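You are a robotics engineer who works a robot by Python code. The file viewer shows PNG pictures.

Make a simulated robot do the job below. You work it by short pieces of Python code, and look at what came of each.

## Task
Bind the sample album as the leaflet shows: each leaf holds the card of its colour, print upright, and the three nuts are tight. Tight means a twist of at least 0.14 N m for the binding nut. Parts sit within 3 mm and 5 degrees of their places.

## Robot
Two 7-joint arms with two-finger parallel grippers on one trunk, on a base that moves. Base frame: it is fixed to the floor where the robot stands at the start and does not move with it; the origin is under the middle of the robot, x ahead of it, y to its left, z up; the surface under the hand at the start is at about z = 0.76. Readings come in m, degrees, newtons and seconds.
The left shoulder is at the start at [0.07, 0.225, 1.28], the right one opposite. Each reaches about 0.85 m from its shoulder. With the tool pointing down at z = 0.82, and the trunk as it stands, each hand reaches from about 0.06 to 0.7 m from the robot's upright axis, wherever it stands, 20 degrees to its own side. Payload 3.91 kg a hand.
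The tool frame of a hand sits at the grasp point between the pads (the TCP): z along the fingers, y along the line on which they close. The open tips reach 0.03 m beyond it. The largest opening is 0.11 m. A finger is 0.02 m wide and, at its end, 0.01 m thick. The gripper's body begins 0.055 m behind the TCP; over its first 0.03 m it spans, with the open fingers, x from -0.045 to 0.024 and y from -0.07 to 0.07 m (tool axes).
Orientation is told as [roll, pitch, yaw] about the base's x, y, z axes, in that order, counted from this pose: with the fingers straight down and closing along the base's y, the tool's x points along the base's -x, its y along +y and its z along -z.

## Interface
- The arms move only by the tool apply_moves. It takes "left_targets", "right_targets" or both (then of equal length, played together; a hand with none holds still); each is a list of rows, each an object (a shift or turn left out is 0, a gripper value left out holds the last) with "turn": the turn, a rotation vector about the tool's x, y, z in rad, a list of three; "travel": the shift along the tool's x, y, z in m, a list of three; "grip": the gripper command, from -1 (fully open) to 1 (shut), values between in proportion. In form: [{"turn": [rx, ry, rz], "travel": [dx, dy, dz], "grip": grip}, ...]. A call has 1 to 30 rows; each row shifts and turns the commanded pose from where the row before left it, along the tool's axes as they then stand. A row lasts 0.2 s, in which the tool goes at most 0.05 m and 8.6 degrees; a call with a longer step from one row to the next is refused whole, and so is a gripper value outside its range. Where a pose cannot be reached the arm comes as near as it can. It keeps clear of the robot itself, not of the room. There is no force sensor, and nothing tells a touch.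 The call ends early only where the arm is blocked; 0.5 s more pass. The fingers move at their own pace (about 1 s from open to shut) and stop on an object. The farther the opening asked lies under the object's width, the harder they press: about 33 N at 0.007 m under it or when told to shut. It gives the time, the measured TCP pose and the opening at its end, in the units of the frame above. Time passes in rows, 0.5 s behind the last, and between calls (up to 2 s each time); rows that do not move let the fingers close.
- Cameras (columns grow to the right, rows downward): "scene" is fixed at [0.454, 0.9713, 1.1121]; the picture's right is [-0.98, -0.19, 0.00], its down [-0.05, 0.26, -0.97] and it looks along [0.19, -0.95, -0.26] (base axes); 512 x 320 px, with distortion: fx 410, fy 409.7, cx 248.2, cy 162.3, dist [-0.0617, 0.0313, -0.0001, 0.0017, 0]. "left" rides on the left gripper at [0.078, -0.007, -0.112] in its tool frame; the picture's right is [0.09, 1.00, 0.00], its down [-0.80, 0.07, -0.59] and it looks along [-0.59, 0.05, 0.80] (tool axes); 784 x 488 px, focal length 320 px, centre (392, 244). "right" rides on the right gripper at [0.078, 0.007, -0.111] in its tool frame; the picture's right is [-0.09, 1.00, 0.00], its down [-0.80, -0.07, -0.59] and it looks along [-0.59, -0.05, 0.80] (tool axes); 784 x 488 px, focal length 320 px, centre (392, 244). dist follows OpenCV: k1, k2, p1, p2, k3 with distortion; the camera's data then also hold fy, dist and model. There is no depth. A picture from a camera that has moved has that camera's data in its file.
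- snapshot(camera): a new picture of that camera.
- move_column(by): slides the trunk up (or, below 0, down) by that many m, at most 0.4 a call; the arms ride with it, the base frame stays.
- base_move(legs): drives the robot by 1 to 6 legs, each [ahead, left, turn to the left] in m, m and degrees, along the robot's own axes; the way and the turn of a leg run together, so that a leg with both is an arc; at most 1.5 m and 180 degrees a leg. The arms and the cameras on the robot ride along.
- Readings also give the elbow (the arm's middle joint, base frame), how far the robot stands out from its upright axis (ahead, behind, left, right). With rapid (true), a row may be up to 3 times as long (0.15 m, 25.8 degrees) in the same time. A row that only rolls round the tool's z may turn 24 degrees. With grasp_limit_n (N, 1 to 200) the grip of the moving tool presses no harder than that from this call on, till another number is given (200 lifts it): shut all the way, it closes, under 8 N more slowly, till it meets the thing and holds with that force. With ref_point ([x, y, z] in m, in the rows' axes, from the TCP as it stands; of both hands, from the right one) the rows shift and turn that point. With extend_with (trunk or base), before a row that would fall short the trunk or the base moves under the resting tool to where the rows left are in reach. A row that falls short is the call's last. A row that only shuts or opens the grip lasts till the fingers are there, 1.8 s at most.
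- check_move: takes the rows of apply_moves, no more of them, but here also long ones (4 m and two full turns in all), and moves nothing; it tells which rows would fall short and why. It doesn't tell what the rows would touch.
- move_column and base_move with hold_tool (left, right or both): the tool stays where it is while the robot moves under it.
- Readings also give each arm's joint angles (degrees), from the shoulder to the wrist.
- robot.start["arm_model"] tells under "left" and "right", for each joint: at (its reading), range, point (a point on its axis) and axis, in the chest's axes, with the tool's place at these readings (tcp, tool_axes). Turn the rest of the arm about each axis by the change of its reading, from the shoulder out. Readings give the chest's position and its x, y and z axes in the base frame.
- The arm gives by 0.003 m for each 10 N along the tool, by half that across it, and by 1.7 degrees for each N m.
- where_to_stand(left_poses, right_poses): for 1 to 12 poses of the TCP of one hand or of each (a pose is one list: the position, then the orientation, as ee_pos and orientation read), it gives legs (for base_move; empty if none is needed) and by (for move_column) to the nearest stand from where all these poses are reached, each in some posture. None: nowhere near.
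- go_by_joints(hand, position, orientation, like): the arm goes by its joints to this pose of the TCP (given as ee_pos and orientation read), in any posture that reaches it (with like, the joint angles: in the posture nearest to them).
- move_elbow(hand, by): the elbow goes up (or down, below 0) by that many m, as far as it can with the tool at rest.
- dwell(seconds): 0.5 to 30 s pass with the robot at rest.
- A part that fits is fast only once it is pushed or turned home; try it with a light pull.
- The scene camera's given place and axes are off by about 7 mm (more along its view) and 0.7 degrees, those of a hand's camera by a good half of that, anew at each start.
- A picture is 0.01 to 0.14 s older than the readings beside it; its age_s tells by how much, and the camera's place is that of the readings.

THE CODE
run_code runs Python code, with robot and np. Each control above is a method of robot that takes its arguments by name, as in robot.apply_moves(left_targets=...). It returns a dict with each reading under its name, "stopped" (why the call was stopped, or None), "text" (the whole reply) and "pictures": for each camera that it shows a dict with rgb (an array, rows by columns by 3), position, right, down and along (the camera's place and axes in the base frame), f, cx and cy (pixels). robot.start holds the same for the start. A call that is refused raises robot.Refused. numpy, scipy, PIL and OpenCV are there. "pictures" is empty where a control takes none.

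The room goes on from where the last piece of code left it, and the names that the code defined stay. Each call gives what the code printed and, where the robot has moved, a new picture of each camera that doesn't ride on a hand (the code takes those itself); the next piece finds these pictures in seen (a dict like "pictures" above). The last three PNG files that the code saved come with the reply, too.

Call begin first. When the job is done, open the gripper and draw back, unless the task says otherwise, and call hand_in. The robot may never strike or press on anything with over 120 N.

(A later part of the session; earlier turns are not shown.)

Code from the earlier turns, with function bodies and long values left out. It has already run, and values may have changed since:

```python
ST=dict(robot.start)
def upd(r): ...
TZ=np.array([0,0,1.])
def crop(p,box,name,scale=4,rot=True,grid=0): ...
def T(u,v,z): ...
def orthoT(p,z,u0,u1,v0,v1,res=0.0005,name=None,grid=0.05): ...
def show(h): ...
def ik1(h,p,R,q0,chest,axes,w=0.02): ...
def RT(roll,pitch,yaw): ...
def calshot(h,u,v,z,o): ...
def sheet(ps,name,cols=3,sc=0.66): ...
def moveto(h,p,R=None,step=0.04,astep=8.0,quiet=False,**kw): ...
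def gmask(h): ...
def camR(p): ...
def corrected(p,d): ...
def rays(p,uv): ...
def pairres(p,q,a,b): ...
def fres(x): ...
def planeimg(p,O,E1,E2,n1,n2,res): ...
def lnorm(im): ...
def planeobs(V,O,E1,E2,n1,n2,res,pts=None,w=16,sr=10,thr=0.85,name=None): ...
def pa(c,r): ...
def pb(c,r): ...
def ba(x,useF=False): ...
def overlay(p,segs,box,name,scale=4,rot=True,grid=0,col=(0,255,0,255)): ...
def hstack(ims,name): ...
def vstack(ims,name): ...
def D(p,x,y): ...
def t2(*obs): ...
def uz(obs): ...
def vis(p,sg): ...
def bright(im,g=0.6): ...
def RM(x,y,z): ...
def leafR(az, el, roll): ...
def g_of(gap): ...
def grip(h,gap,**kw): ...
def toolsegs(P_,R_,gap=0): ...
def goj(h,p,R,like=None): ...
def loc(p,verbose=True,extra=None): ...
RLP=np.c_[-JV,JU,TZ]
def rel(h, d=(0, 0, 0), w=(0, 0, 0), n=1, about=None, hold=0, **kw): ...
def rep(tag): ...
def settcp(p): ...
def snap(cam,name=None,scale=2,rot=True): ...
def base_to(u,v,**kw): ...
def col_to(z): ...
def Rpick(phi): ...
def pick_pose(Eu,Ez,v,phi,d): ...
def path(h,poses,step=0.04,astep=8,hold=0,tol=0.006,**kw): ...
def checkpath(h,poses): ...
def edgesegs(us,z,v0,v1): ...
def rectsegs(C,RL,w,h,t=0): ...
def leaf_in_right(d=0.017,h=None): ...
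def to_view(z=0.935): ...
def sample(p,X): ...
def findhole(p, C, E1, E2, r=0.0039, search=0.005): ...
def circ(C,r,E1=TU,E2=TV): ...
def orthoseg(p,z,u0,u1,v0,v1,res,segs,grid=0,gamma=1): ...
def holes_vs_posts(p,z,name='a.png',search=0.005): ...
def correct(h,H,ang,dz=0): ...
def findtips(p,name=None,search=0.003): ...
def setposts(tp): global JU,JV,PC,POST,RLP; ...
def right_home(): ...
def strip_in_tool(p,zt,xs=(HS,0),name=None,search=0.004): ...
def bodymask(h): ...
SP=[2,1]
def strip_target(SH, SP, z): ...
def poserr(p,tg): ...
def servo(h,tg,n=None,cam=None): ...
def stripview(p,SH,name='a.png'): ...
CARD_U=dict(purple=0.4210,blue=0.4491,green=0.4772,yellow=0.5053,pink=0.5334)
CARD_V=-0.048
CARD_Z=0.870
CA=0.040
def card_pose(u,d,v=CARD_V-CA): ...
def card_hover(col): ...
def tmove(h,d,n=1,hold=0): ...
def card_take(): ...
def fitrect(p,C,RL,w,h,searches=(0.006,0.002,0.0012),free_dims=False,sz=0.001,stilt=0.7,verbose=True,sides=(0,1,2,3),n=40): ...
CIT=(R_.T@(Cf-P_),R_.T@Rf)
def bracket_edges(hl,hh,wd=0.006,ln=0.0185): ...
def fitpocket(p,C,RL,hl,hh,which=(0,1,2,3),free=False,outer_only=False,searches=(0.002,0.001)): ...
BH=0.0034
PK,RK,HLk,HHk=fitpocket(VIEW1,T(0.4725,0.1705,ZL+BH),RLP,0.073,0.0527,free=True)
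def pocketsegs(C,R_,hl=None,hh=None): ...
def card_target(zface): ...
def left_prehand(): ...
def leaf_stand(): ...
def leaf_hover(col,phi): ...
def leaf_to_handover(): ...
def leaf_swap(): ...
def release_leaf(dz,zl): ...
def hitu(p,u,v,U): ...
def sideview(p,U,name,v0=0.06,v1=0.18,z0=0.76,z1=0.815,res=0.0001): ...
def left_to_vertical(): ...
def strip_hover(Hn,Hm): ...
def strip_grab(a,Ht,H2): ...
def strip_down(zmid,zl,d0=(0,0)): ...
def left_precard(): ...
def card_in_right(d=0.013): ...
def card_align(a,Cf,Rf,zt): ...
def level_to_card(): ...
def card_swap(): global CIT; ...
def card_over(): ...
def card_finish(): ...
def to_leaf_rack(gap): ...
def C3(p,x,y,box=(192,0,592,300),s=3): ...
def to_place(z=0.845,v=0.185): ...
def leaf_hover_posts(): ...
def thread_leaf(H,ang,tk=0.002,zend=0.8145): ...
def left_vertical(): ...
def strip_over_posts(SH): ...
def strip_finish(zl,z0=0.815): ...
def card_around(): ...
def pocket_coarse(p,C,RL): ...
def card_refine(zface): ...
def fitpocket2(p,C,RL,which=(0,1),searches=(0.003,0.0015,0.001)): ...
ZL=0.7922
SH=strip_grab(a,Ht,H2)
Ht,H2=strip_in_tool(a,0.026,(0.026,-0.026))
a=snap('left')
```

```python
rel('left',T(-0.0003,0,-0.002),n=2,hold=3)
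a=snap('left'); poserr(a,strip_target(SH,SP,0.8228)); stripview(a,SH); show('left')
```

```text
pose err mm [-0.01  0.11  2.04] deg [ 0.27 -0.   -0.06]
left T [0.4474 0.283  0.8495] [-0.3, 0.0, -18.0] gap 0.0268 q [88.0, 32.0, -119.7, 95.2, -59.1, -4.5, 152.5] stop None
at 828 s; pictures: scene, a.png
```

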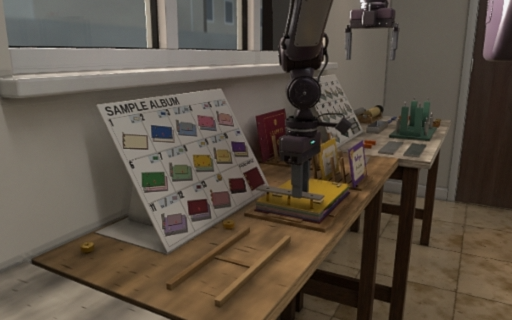

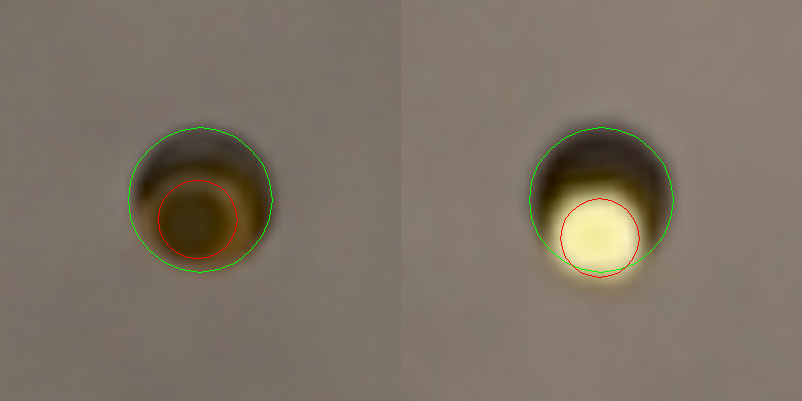

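```python
rel('left',T(0,0.0002,-0.0045),n=3,hold=3)
a=snap('left'); d,w=poserr(a,strip_target(SH,SP,0.8163)); stripview(a,SH); show('left')
crop(a,(272,0,512,280),'b.png',3)
```

```text
pose err mm [ 0.19  0.49 -0.61] deg [ 0.19  0.02 -0.03]
left T [0.4472 0.2823 0.8457] [-0.3, 0.0, -18.0] gap 0.0268 q [87.4, 31.9, -119.8, 94.7, -58.7, -4.7, 152.2] stop None
at 830 s; pictures: scene, a.png, b.png
```

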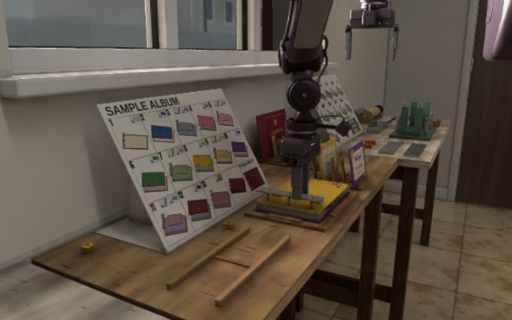

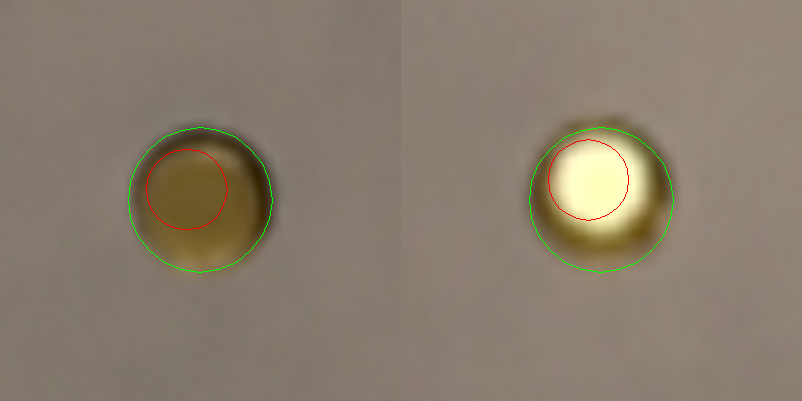

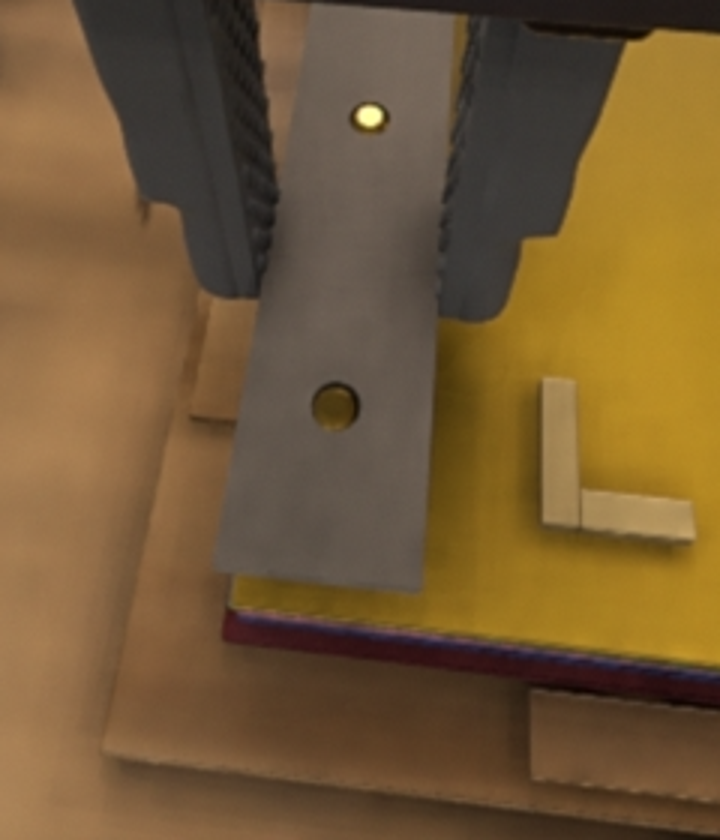

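```python
strip_finish(ZL+0.001,0.8167); show('left')
```

```text
pose err mm [-0.75 -1.17  0.3 ] deg [ 0.25 -0.02 -0.12]
pose err mm [-1.06 -0.41 -0.13] deg [0.2  0.04 0.01]
left gap 0.0358
left T [0.4489 0.2826 0.896 ] [-0.3, 0.0, -18.0] gap 0.0358 q [89.3, 35.8, -112.1, 99.5, -67.5, -4.2, 153.0] stop None
at 834 s; pictures: scene, b.png
```

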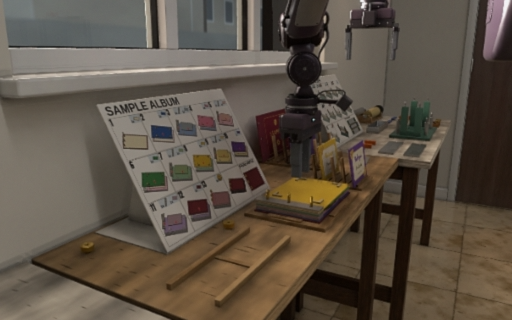

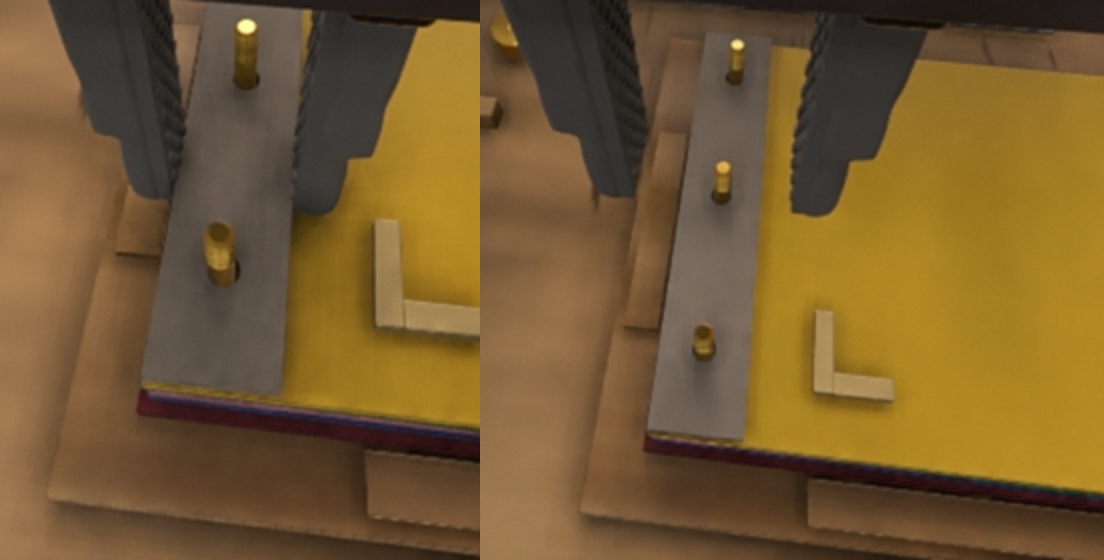

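```python
print(CARD_U,CARD_V,CARD_Z,CA)
left_precard()
a=card_hover('yellow')
```

```text
{'purple': 0.421, 'blue': 0.4491, 'green': 0.4772, 'yellow': 0.5053, 'pink': 0.5334} -0.048 0.87 0.04
left T [0.44   0.3001 1.0496] [-0.2, 0.1, 161.5] gap 0.1096 q [124.1, 36.8, -125.9, 113.6, -66.8, 18.7, -18.4] stop None
right T [ 0.5141 -0.0897  0.9096] [-10.8, 0.1, -108.1] gap 0.0144 q [97.9, 28.4, -127.0, 76.6, -66.1, 22.1, -132.3] stop None
at 847 s; pictures: scene, a.png
```

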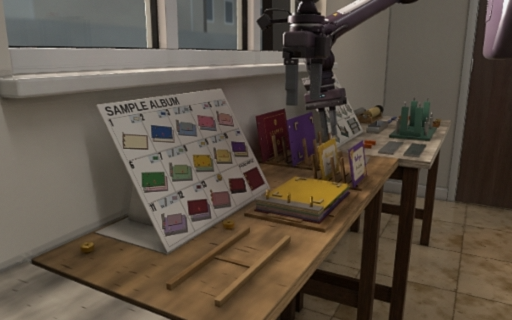

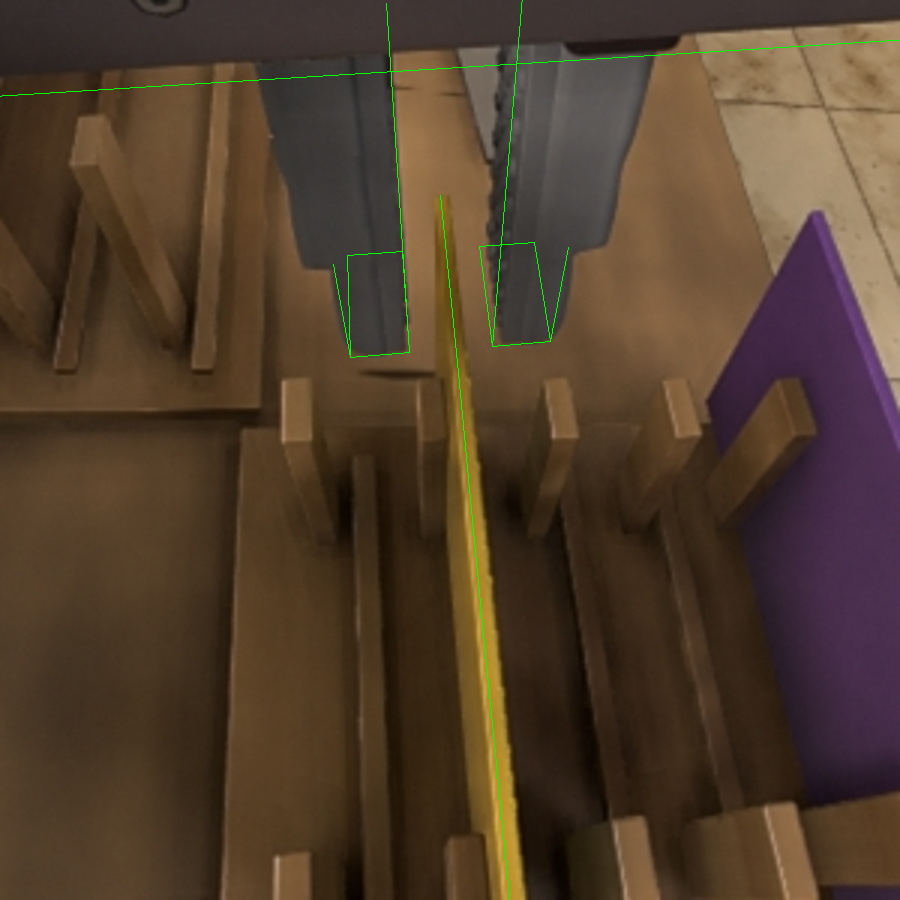

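```python
card_take()
a,Cf,Rf=card_around()
```

```text
right T [ 0.5067 -0.0883  0.8839] [-11.2, -0.1, -108.1] gap 0.0144 q [95.1, 27.8, -127.6, 75.6, -64.3, 21.0, -132.1] stop None
right gap 0.0024
right T [ 0.5331 -0.09    1.0156] [-11.3, -0.1, -108.3] gap 0.0017 q [110.6, 26.7, -127.6, 76.2, -75.6, 32.3, -135.7] stop None
right T [ 0.4392 -0.039   1.0285] [0.0, 0.0, -108.1] gap 0.0017 q [115.4, 40.2, -118.6, 112.7, -71.8, 13.1, -110.2] stop None
right T [0.4005 0.0833 0.9709] [-90.1, 0.2, 161.5] gap 0.0017 q [46.7, 58.1, -89.7, 101.1, 0.3, 46.7, -43.3] stop None
left T [0.4378 0.1526 1.0567] [-0.2, 0.3, 161.7] gap 0.1096 q [117.9, 13.9, -114.6, 102.4, -67.3, 22.3, -3.0] stop None
rect d mm [-3.53  1.81  2.03] deg [ 0.41  0.53 -0.06] dims [0.1445 0.1033] inl 128 / 160
pose err mm [ 11.91  -2.76 -43.71] deg [-0.35 -0.44 -0.28]
rect d mm [ 0.06  0.59 -0.12] deg [-0.38 -0.01  0.38] dims [0.1445 0.1033] inl 101 / 160
card in tool [-8.06  0.59 38.12]
pose err mm [  0.04  -0.76 -13.42] deg [0.38 0.01 0.38]
rect d mm [-0.14  0.05 -0.67] deg [ 0.08  0.19 -0.04] dims [0.1445 0.1033] inl 98 / 160
card in tool [-7.86  0.05 25.37]
at 864 s; pictures: scene, a.png
```

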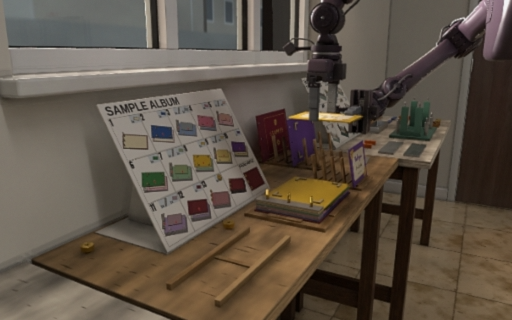

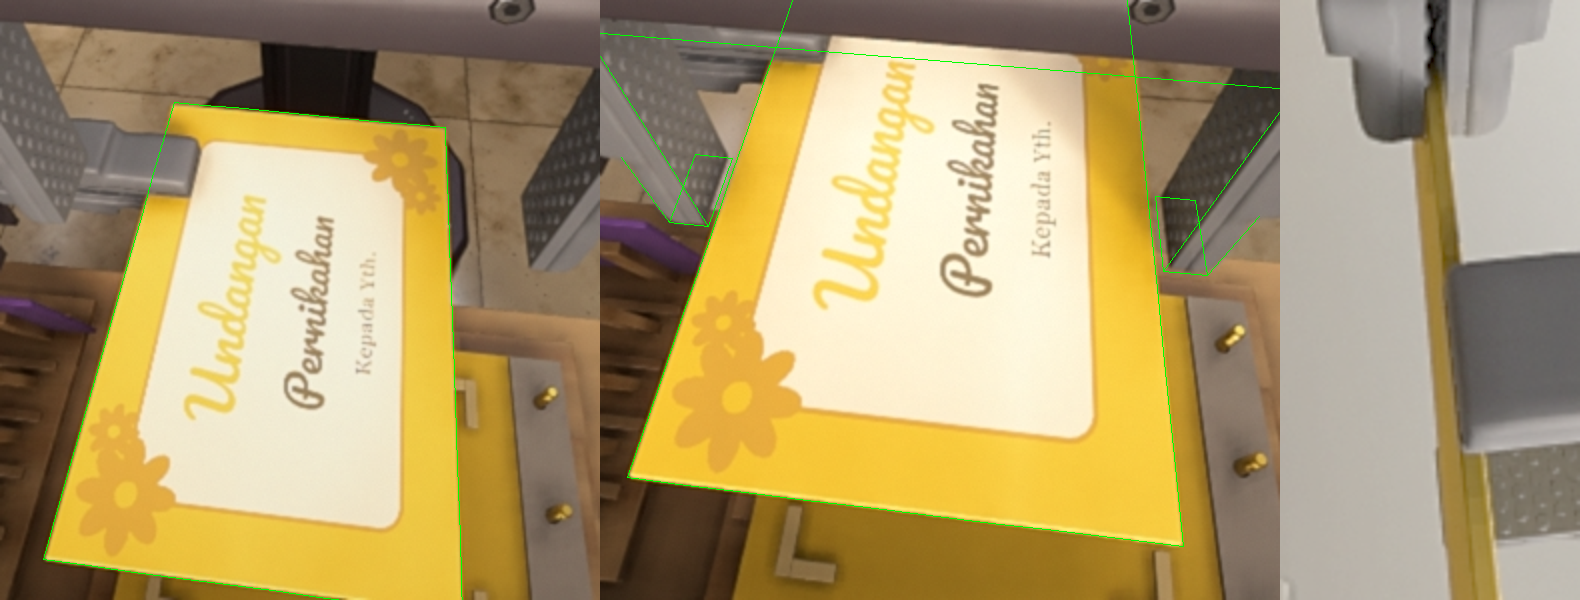

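```python
card_swap().save('a.png')
d,w=card_over()
```

```text
left gap 0.1033
right gap 0.0201
rect d mm [ 0.14 -0.09 -0.48] deg [-0.43 -0.14  0.03] dims [0.1445 0.1033] inl 100 / 160
card in tool [-8.14 -0.09 25.28] 0.1032
right T [ 0.4001 -0.0814  1.0508] [-89.6, 0.1, 161.6] gap 0.0201 q [49.3, 82.5, -83.1, 105.1, -2.6, 66.8, -36.7] stop None
left T [0.4727 0.1753 0.9256] [0.4, 0.2, -108.1] gap 0.1032 q [94.9, 15.8, -113.2, 89.6, -68.0, 4.2, 73.6] stop None
left T [0.4733 0.1775 0.8615] [0.4, 0.2, -108.2] gap 0.1032 q [87.7, 13.5, -116.5, 83.1, -62.7, 0.2, 70.1] stop None
loc n 20 res 0.057 d [ 0.27 -1.91 -0.38] [-0.02  0.   -0.04]
pose err mm [ -0.41   0.91 -32.38] deg [-0.07  0.1   0.02]
pocket d [ 0.55 -0.38  1.04] 0.05 inl 38 / 42
pose err mm [-0.58  0.5   1.36] deg [-0.04  0.1  -0.06]
pocket vs PK [-0.88  1.95  2.04]
at 876 s; pictures: scene, a.png, b.png
```

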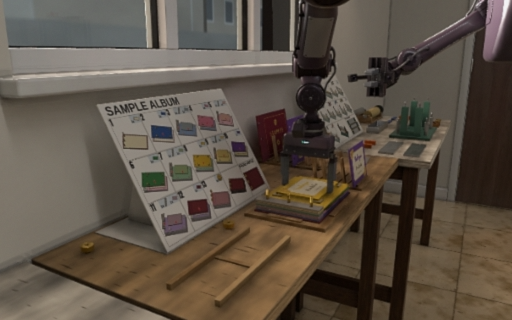

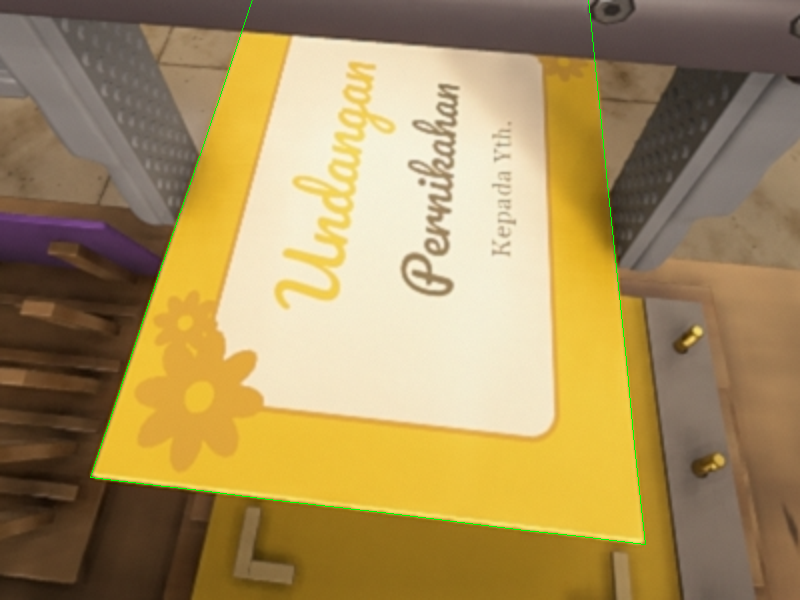

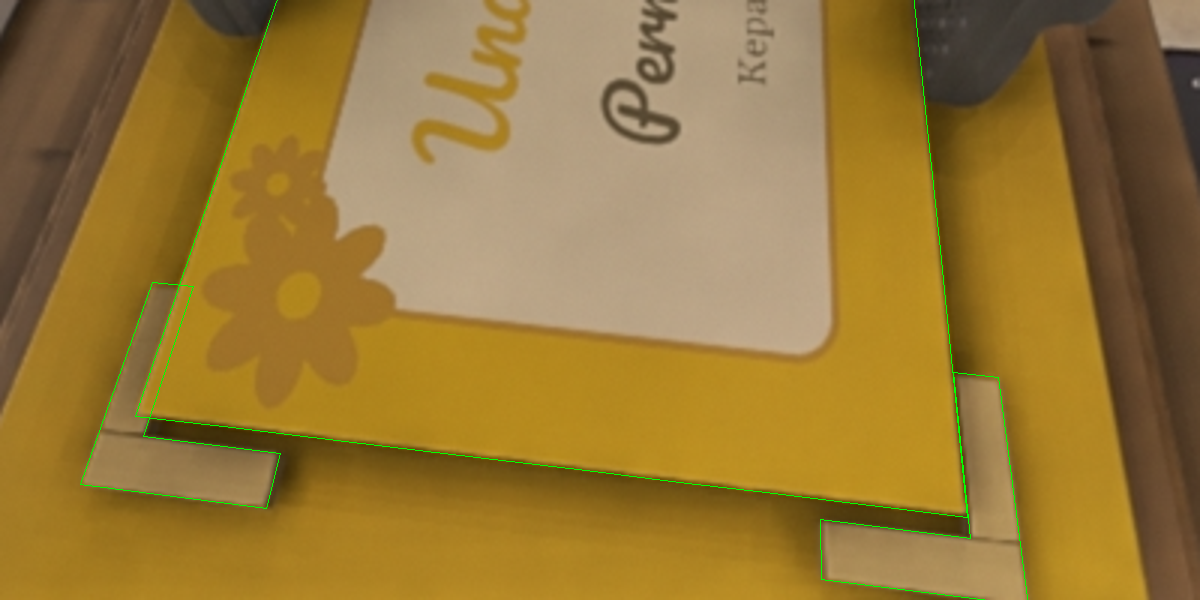

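```python
zf=ZL+0.0003+(0.030-CIT[0][2])
d,w,im=card_refine(zf); assert np.linalg.norm(d[:2])<0.003 and -0.009<d[2]<-0.003
rel('left',d+[0,0,0.0007],(0,0,0),n=3,hold=3)
d,w,im=card_refine(zf); im.save('b.png'); show('left')
```

```text
pocket d [ 0.55 -0.37  1.02] 0.05 inl 38 / 42
pose err mm [-0.57  0.5  -5.14] deg [-0.04  0.1  -0.06]
pocket vs PK [-0.87  1.95  2.02]
pocket d [ 0.32 -0.77  0.85] -0.1 inl 39 / 42
pose err mm [-0.19  0.17 -1.02] deg [ 0.18 -0.14 -0.15]
pocket vs PK [-0.77  2.18  1.85]
left T [0.4723 0.1785 0.8254] [0.3, -0.2, -108.1] gap 0.1032 q [84.1, 11.7, -119.3, 78.8, -58.6, -0.4, 68.4] stop None
at 877 s; pictures: scene, b.png
```

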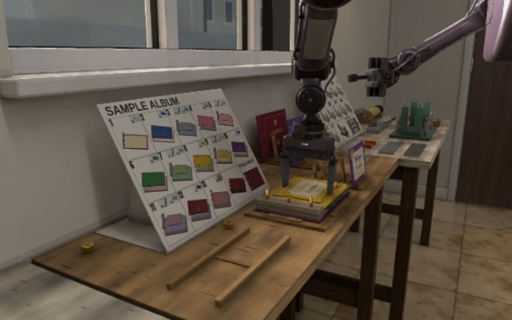

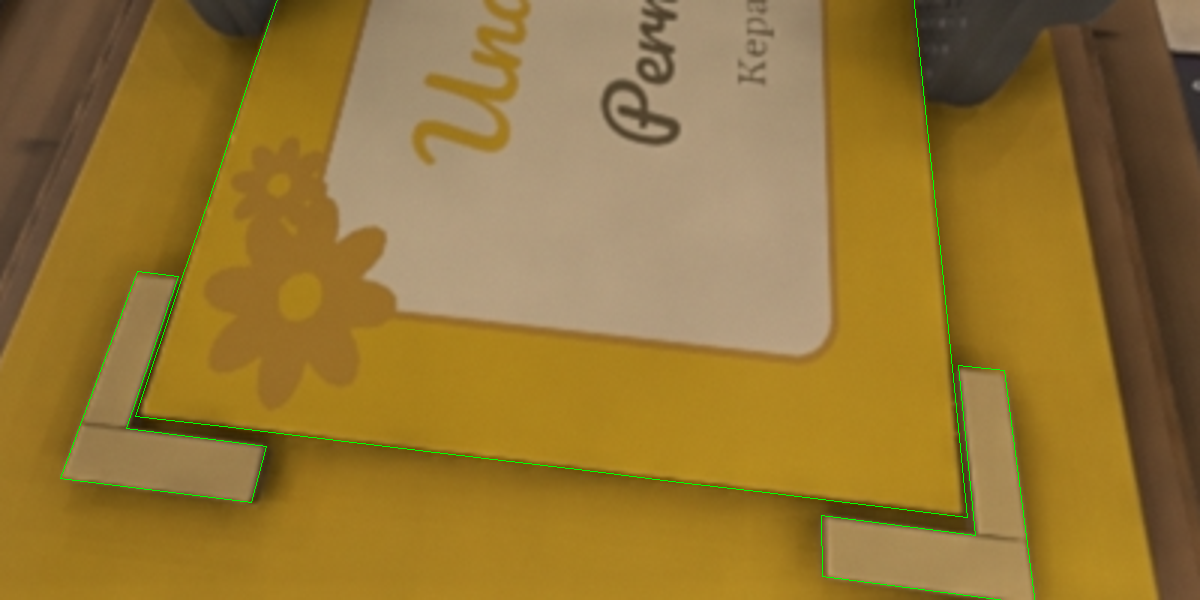

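```python
def card_release():
    grip('left',0.11)
    rel('left',T(0,0,0.02),n=3); rel('left',T(0.003,0.045,0.10),n=4,hold=3)
    a=settcp(loc(snap('left'))); orthoT(a,ZL+0.003,0.38,0.57,0.06,0.32,0.0002,'a.png',0.02)
    fitpocket(a,T(0.4727,0.1698,ZL+BH),RLP,HLk,HHk,outer_only=True,searches=(0.003,0.0015,0.001))
    ims=[orthoT(a,ZL+0.003,u-0.022,u+0.022,v-0.022,v+0.022,0.0001,None,0) for (u,v) in [(0.526,0.243),(0.526,0.097),(0.420,0.243),(0.420,0.097)]]
    vstack([hstack(ims[:2],None),hstack(ims[2:],None)],'b.png'); return a
a=card_release()
```

```text
left gap 0.1103
loc n 62 res 0.066 d [ 0.21 -0.87  0.11] [ 0.04 -0.01 -0.  ]
pocket [0.4731 0.1689 0.7956] yaw -0.15 half 0.0734 0.0532 inl 57
at 881 s; pictures: scene, a.png, b.png
```

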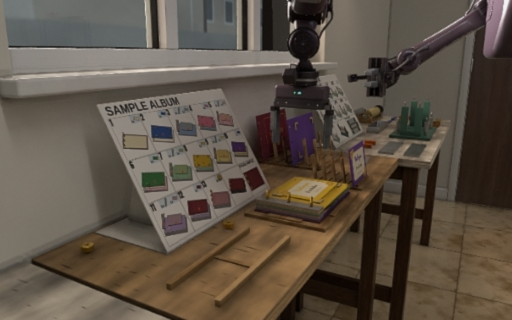

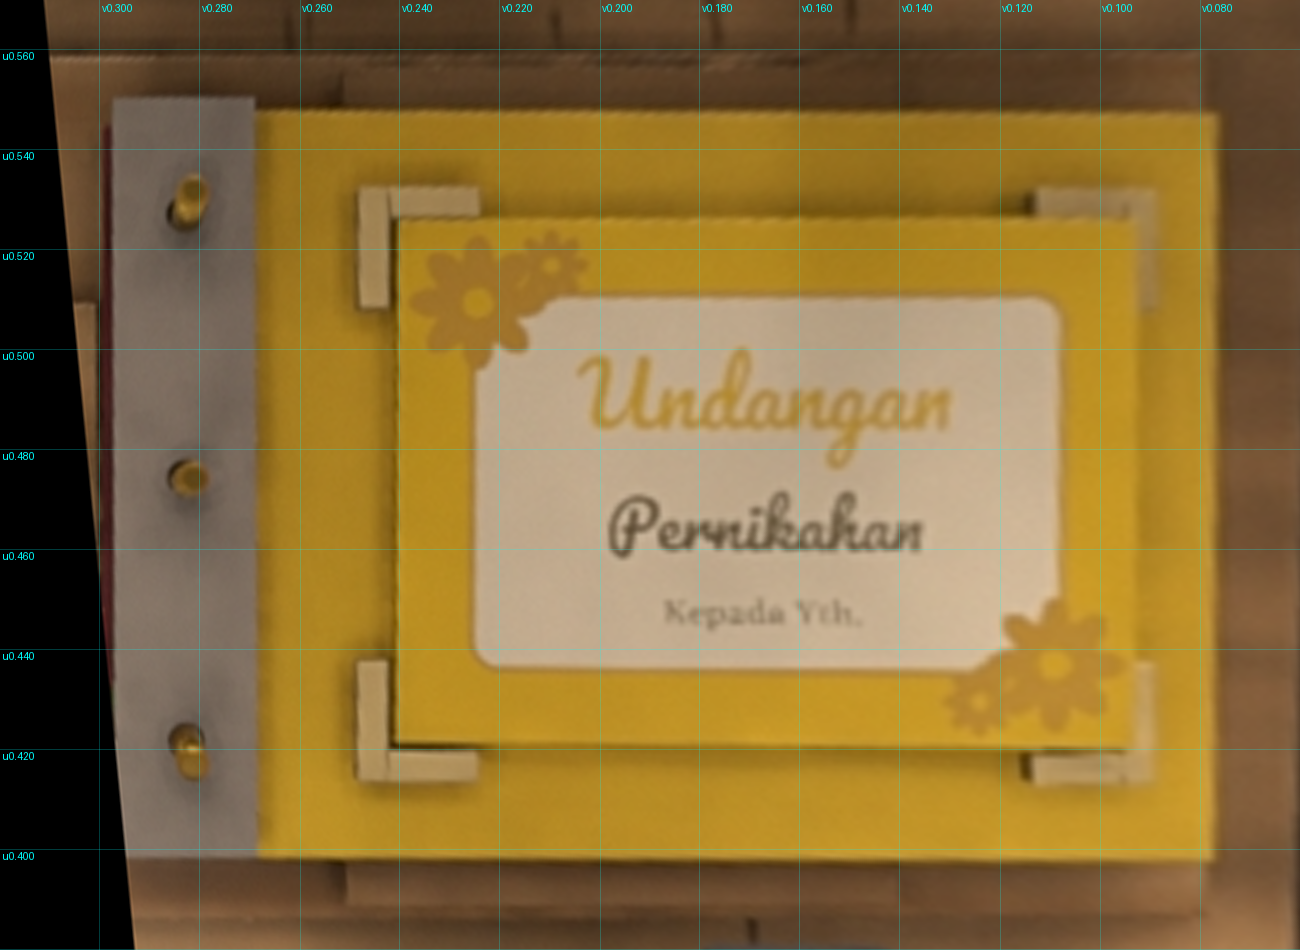

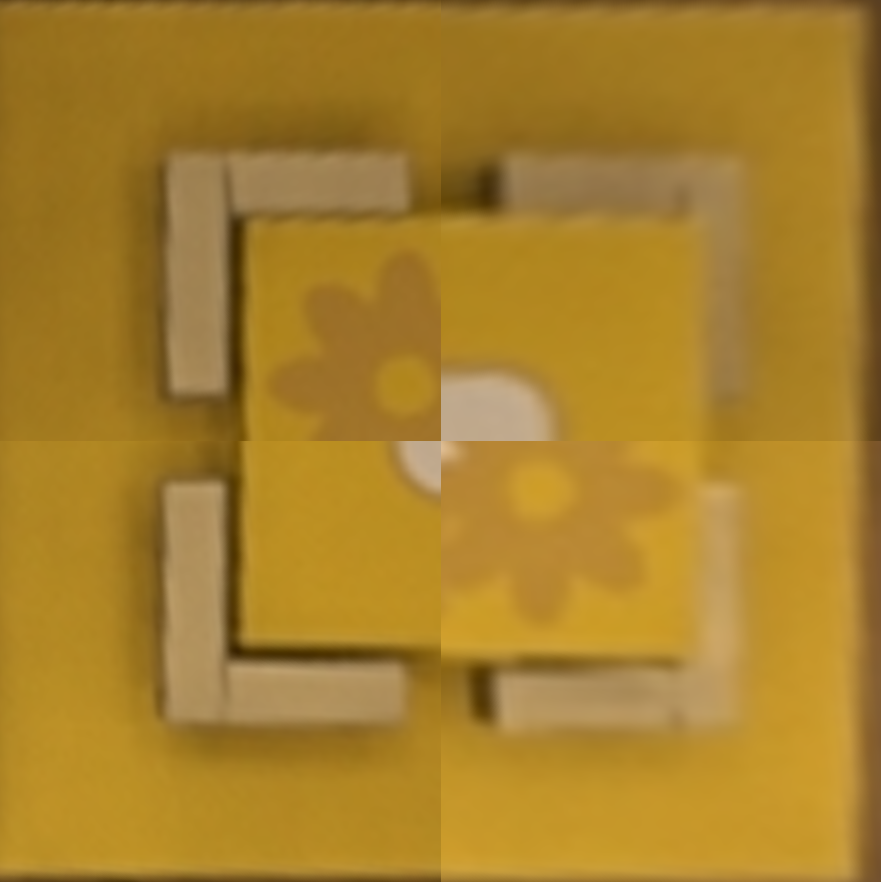

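```python
path('left',[card_target(ZL+0.045)],step=0.02,hold=3)
a=settcp(loc(snap('left')))
d,w=poserr(a,card_target(ZL+0.0115)); rel('left',d,w,n=5,hold=3)
d,w,im=card_refine(zf); im.save('b.png'); show('left')
```

```text
left T [0.4752 0.1752 0.8627] [0.5, 0.2, -108.1] gap 0.1103 q [86.1, 13.2, -115.5, 81.6, -63.3, -0.7, 69.1] stop None
loc n 21 res 0.058 d [-0.12 -1.53 -0.39] [-0.01  0.01 -0.05]
pose err mm [ -1.78   1.68 -32.73] deg [-0.21 -0.   -0.12]
pocket d [ 0.22 -0.31  0.48] -0.09 inl 39 / 42
pose err mm [ 0.1  -0.09 -5.23] deg [ 0.13  0.25 -0.22]
pocket vs PK [-0.31  1.78  1.48]
left T [0.4729 0.1788 0.8294] [0.6, -0.1, -108.2] gap 0.1103 q [82.8, 12.0, -118.2, 78.3, -59.2, -1.9, 67.5] stop None
at 884 s; pictures: scene, b.png
```

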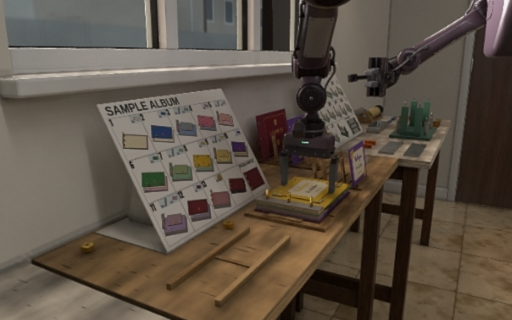

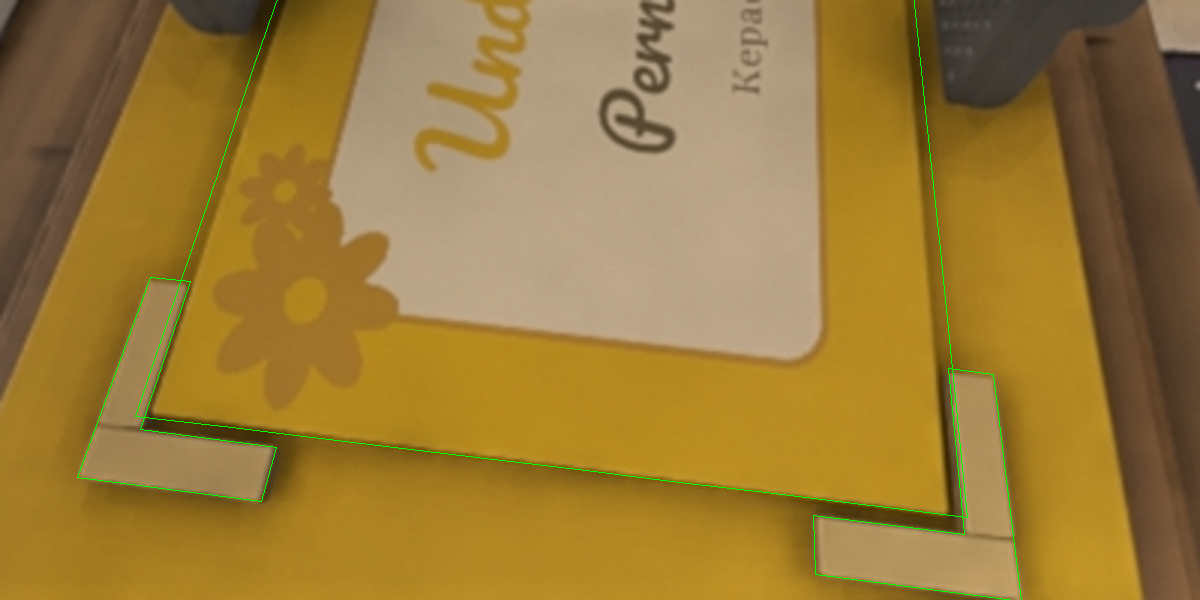

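```python
rel('left',T(0,0,-0.0043),n=3,hold=3)
d,w,im0=card_refine(zf); assert d[2]>-0.002
grip('left',0,grasp_limit_n=10); upd(robot.dwell(seconds=0.5)); print(ST['left_finger_gap'])
d,w,im1=card_refine(zf)
rel('left',T(0,0.0011,0),n=2,hold=3)
d,w,im=card_refine(zf); show('left'); vstack([im1,im],'b.png')
```

```text
pocket d [ 0.25 -0.2   1.  ] -0.1 inl 37 / 42
pose err mm [-0.03  0.56 -2.12] deg [ 0.19  0.2  -0.2 ]
pocket vs PK [-1.2   2.75  2.  ]
Traceback (most recent call last):
  File "code140", line 2, in <module>
    d,w,im0=card_refine(zf); assert d[2]>-0.002
                                    ^^^^^^^^^^^
AssertionError
at 886 s; pictures: scene
```

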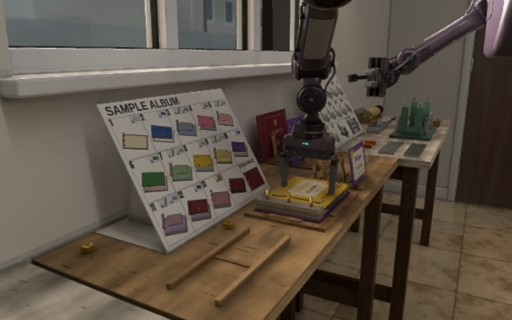

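```python
rel('left',T(0,0.0003,-0.001),n=2,hold=3)
d,w,im0=card_refine(zf); assert d[2]>-0.002
grip('left',0,grasp_limit_n=10); upd(robot.dwell(seconds=0.5)); print(ST['left_finger_gap'])
d,w,im1=card_refine(zf)
rel('left',T(0,0.0011,0),n=2,hold=3)
d,w,im=card_refine(zf); show('left'); vstack([im1,im],'b.png')
```

```text
pocket d [ 0.56 -0.27  1.46] -0.06 inl 39 / 42
pose err mm [-0.57 -0.18 -0.64] deg [ 0.17  0.22 -0.21]
pocket vs PK [-0.27  1.44  2.46]
left gap 0.1033
0.1033
pocket d [ 0.24 -0.21  1.4 ] -0.13 inl 39 / 42
pose err mm [-0.53 -0.06 -0.7 ] deg [ 0.03  0.03 -0.21]
pocket vs PK [-0.21  1.26  2.4 ]
pocket d [ 0.09 -0.32  1.96] -0.07 inl 42 / 42
pose err mm [-0.56 -0.91 -0.76] deg [-0.1  -0.02 -0.21]
pocket vs PK [-0.32  1.91  2.96]
left T [0.4731 0.1796 0.826 ] [0.5, 0.3, -108.2] gap 0.1033 q [82.3, 11.7, -118.4, 77.3, -59.0, -1.8, 67.0] stop None
at 889 s; pictures: scene, b.png
```

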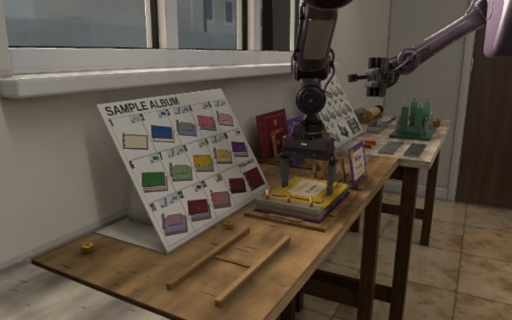

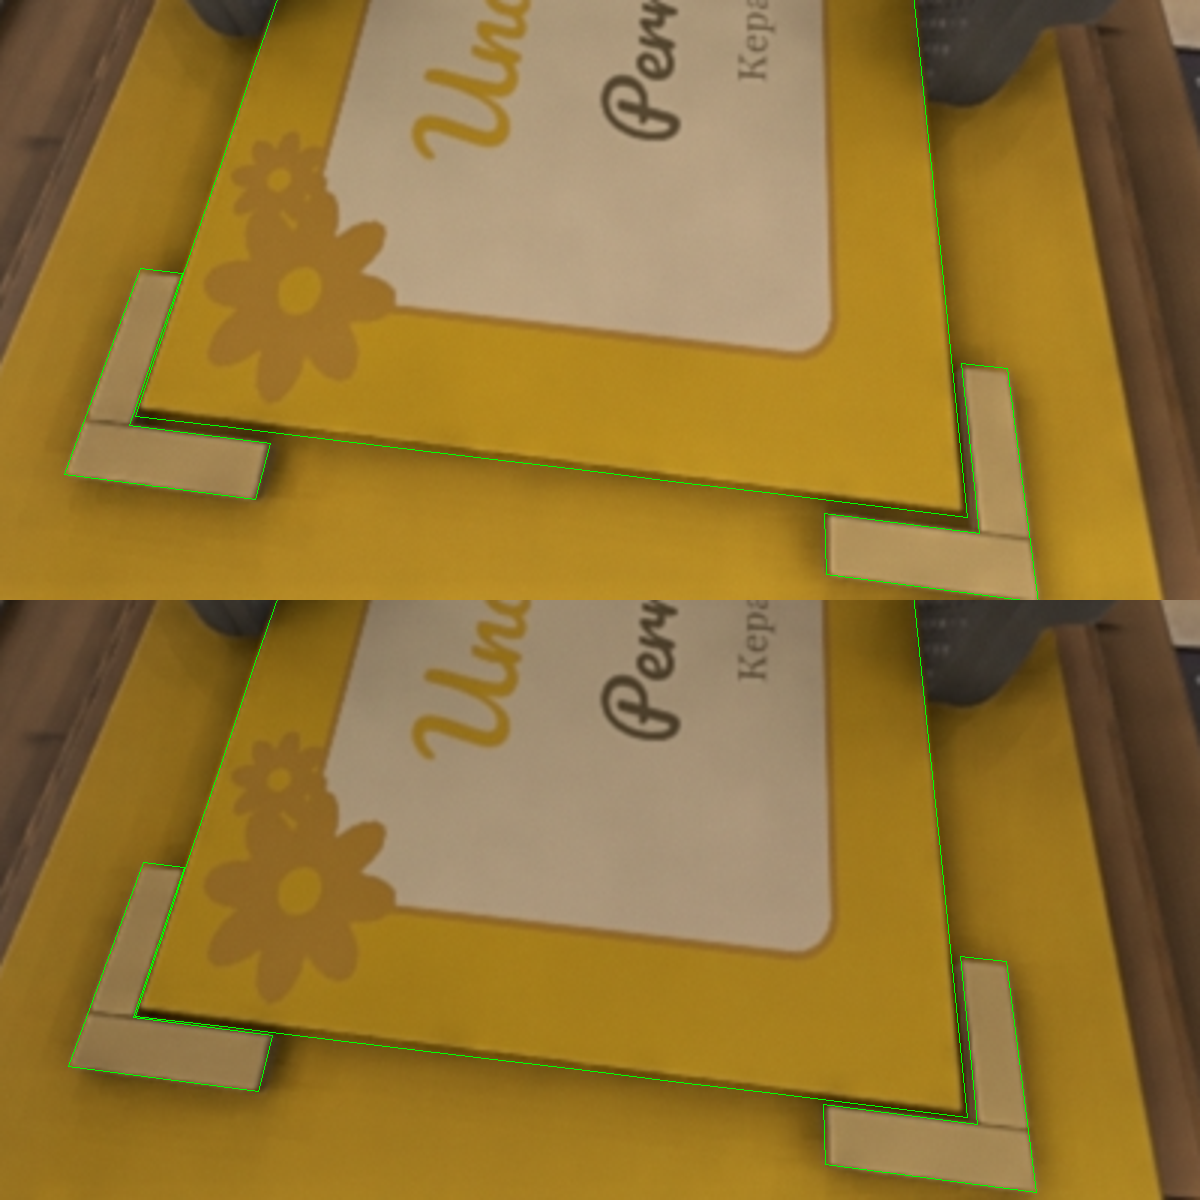

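```python
rel('left',T(-0.0008,0.0003,0),TZ*np.radians(-0.15),n=2,hold=3)
d,w,im=card_refine(zf); show('left'); im.save('b.png')
```

```text
pocket d [ 0.2  -0.38  1.1 ] -0.09 inl 42 / 42
pose err mm [ 0.26 -1.19 -0.18] deg [-0.1   0.07 -0.17]
pocket vs PK [0.12 1.3  2.1 ]
left T [0.4729 0.1787 0.8252] [0.5, 0.3, -108.3] gap 0.1033 q [82.2, 11.7, -118.4, 77.4, -59.0, -2.0, 67.1] stop None
at 891 s; pictures: scene, b.png
```

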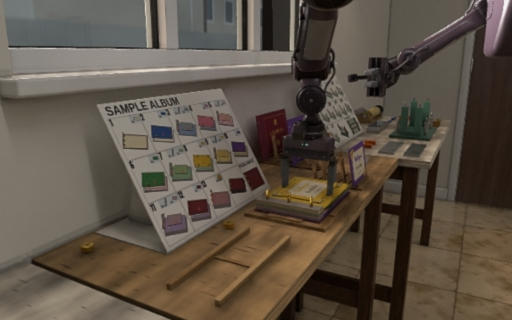

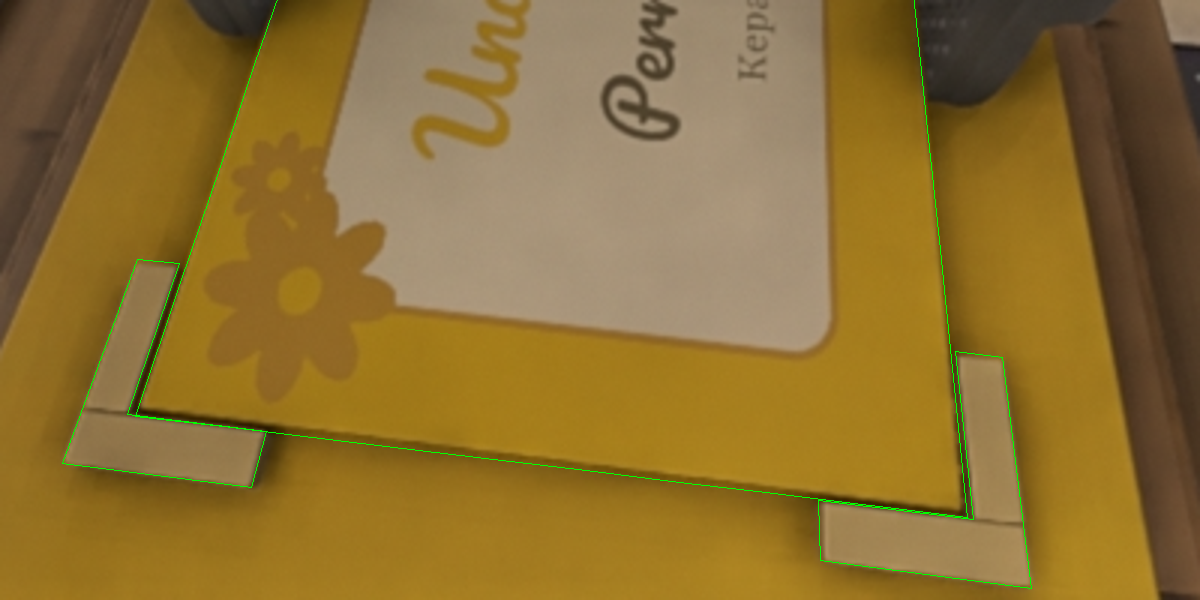

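```python
a=card_release()
```

```text
left gap 0.1097
loc n 60 res 0.073 d [ 0.09 -0.94  0.41] [ 0.03 -0.05 -0.04]
pocket [0.4727 0.1691 0.7956] yaw -0.4 half 0.0734 0.0532 inl 60
at 894 s; pictures: scene, a.png, b.png
```

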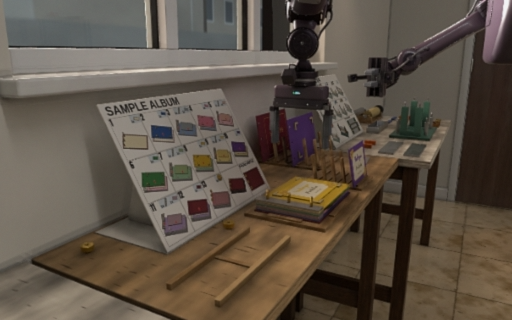

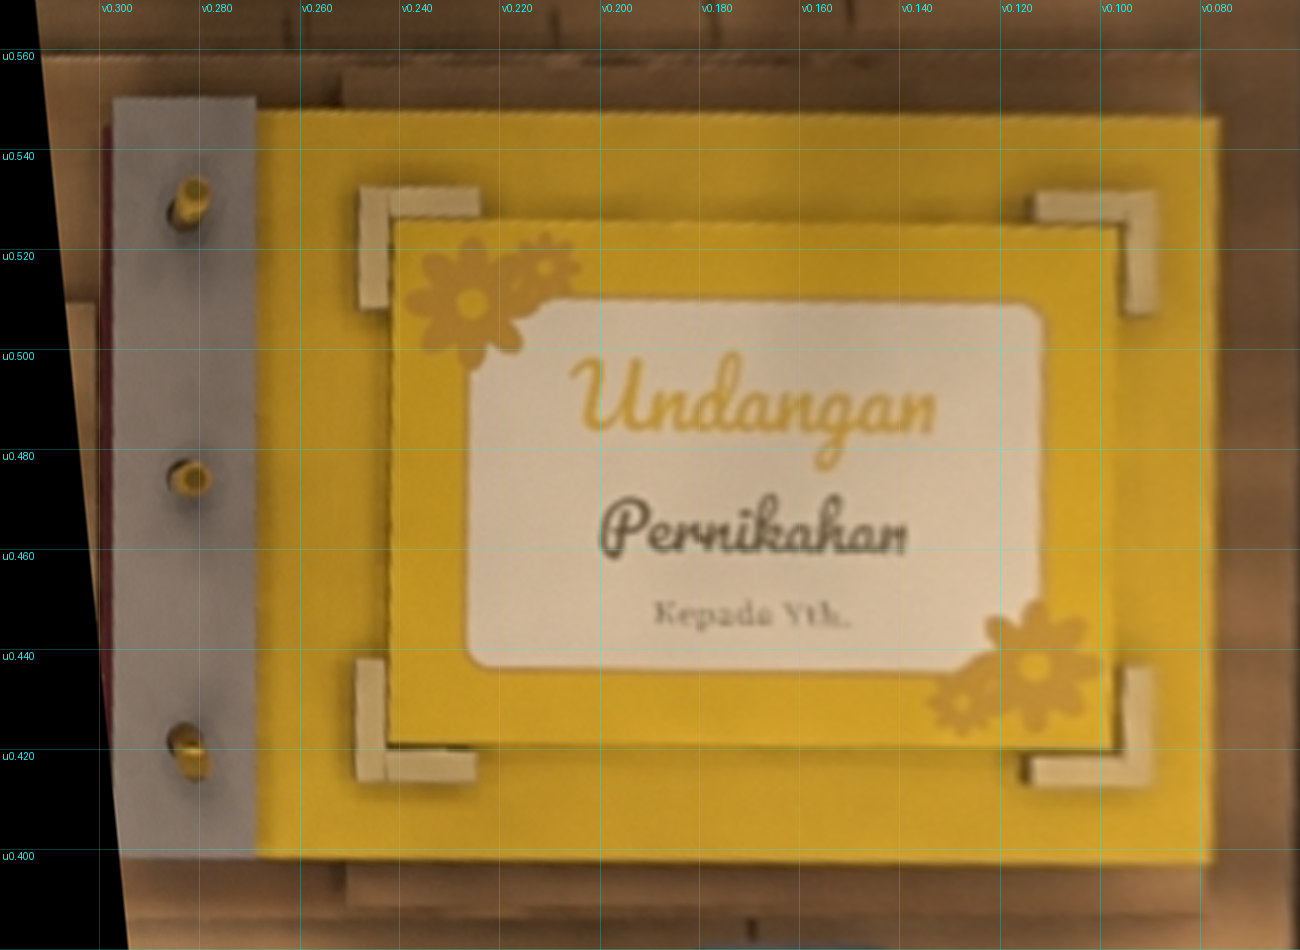

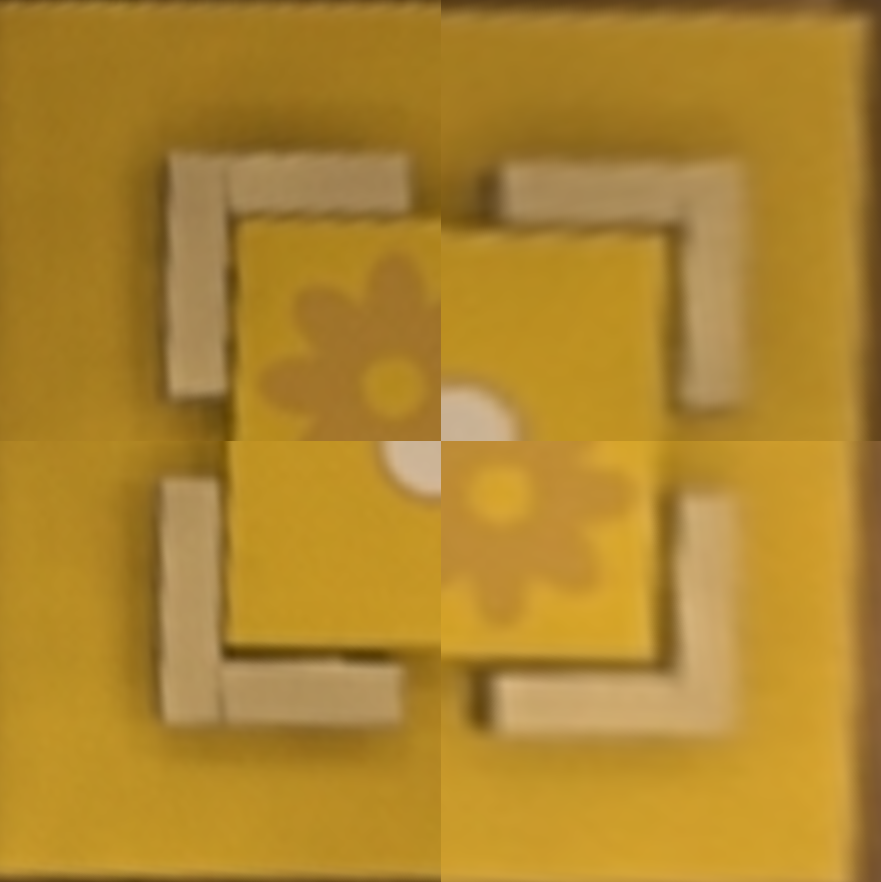

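```python
to_leaf_rack(0.016)
a=leaf_hover('purple',-4)
snap('right','b.png',1)
```

```text
left T [0.43   0.2715 1.0807] [-151.2, -89.5, 43.0] gap 0.056 q [74.8, 74.1, -106.3, 107.6, 8.8, 57.1, 66.5] stop None
right T [ 0.4397 -0.0899  1.0674] [-0.2, 0.0, 71.8] gap 0.0158 q [124.1, 48.4, -121.1, 114.0, -76.8, 17.9, 61.8] stop None
base [ 0.075 -0.029] -17.9 None
right T [ 0.6615 -0.2137  0.9582] [4.0, 0.1, 71.8] gap 0.0158 q [102.7, 20.4, -126.4, 68.5, -66.7, 25.2, 48.5] stop None
at 909 s; pictures: scene, a.png, b.png
```

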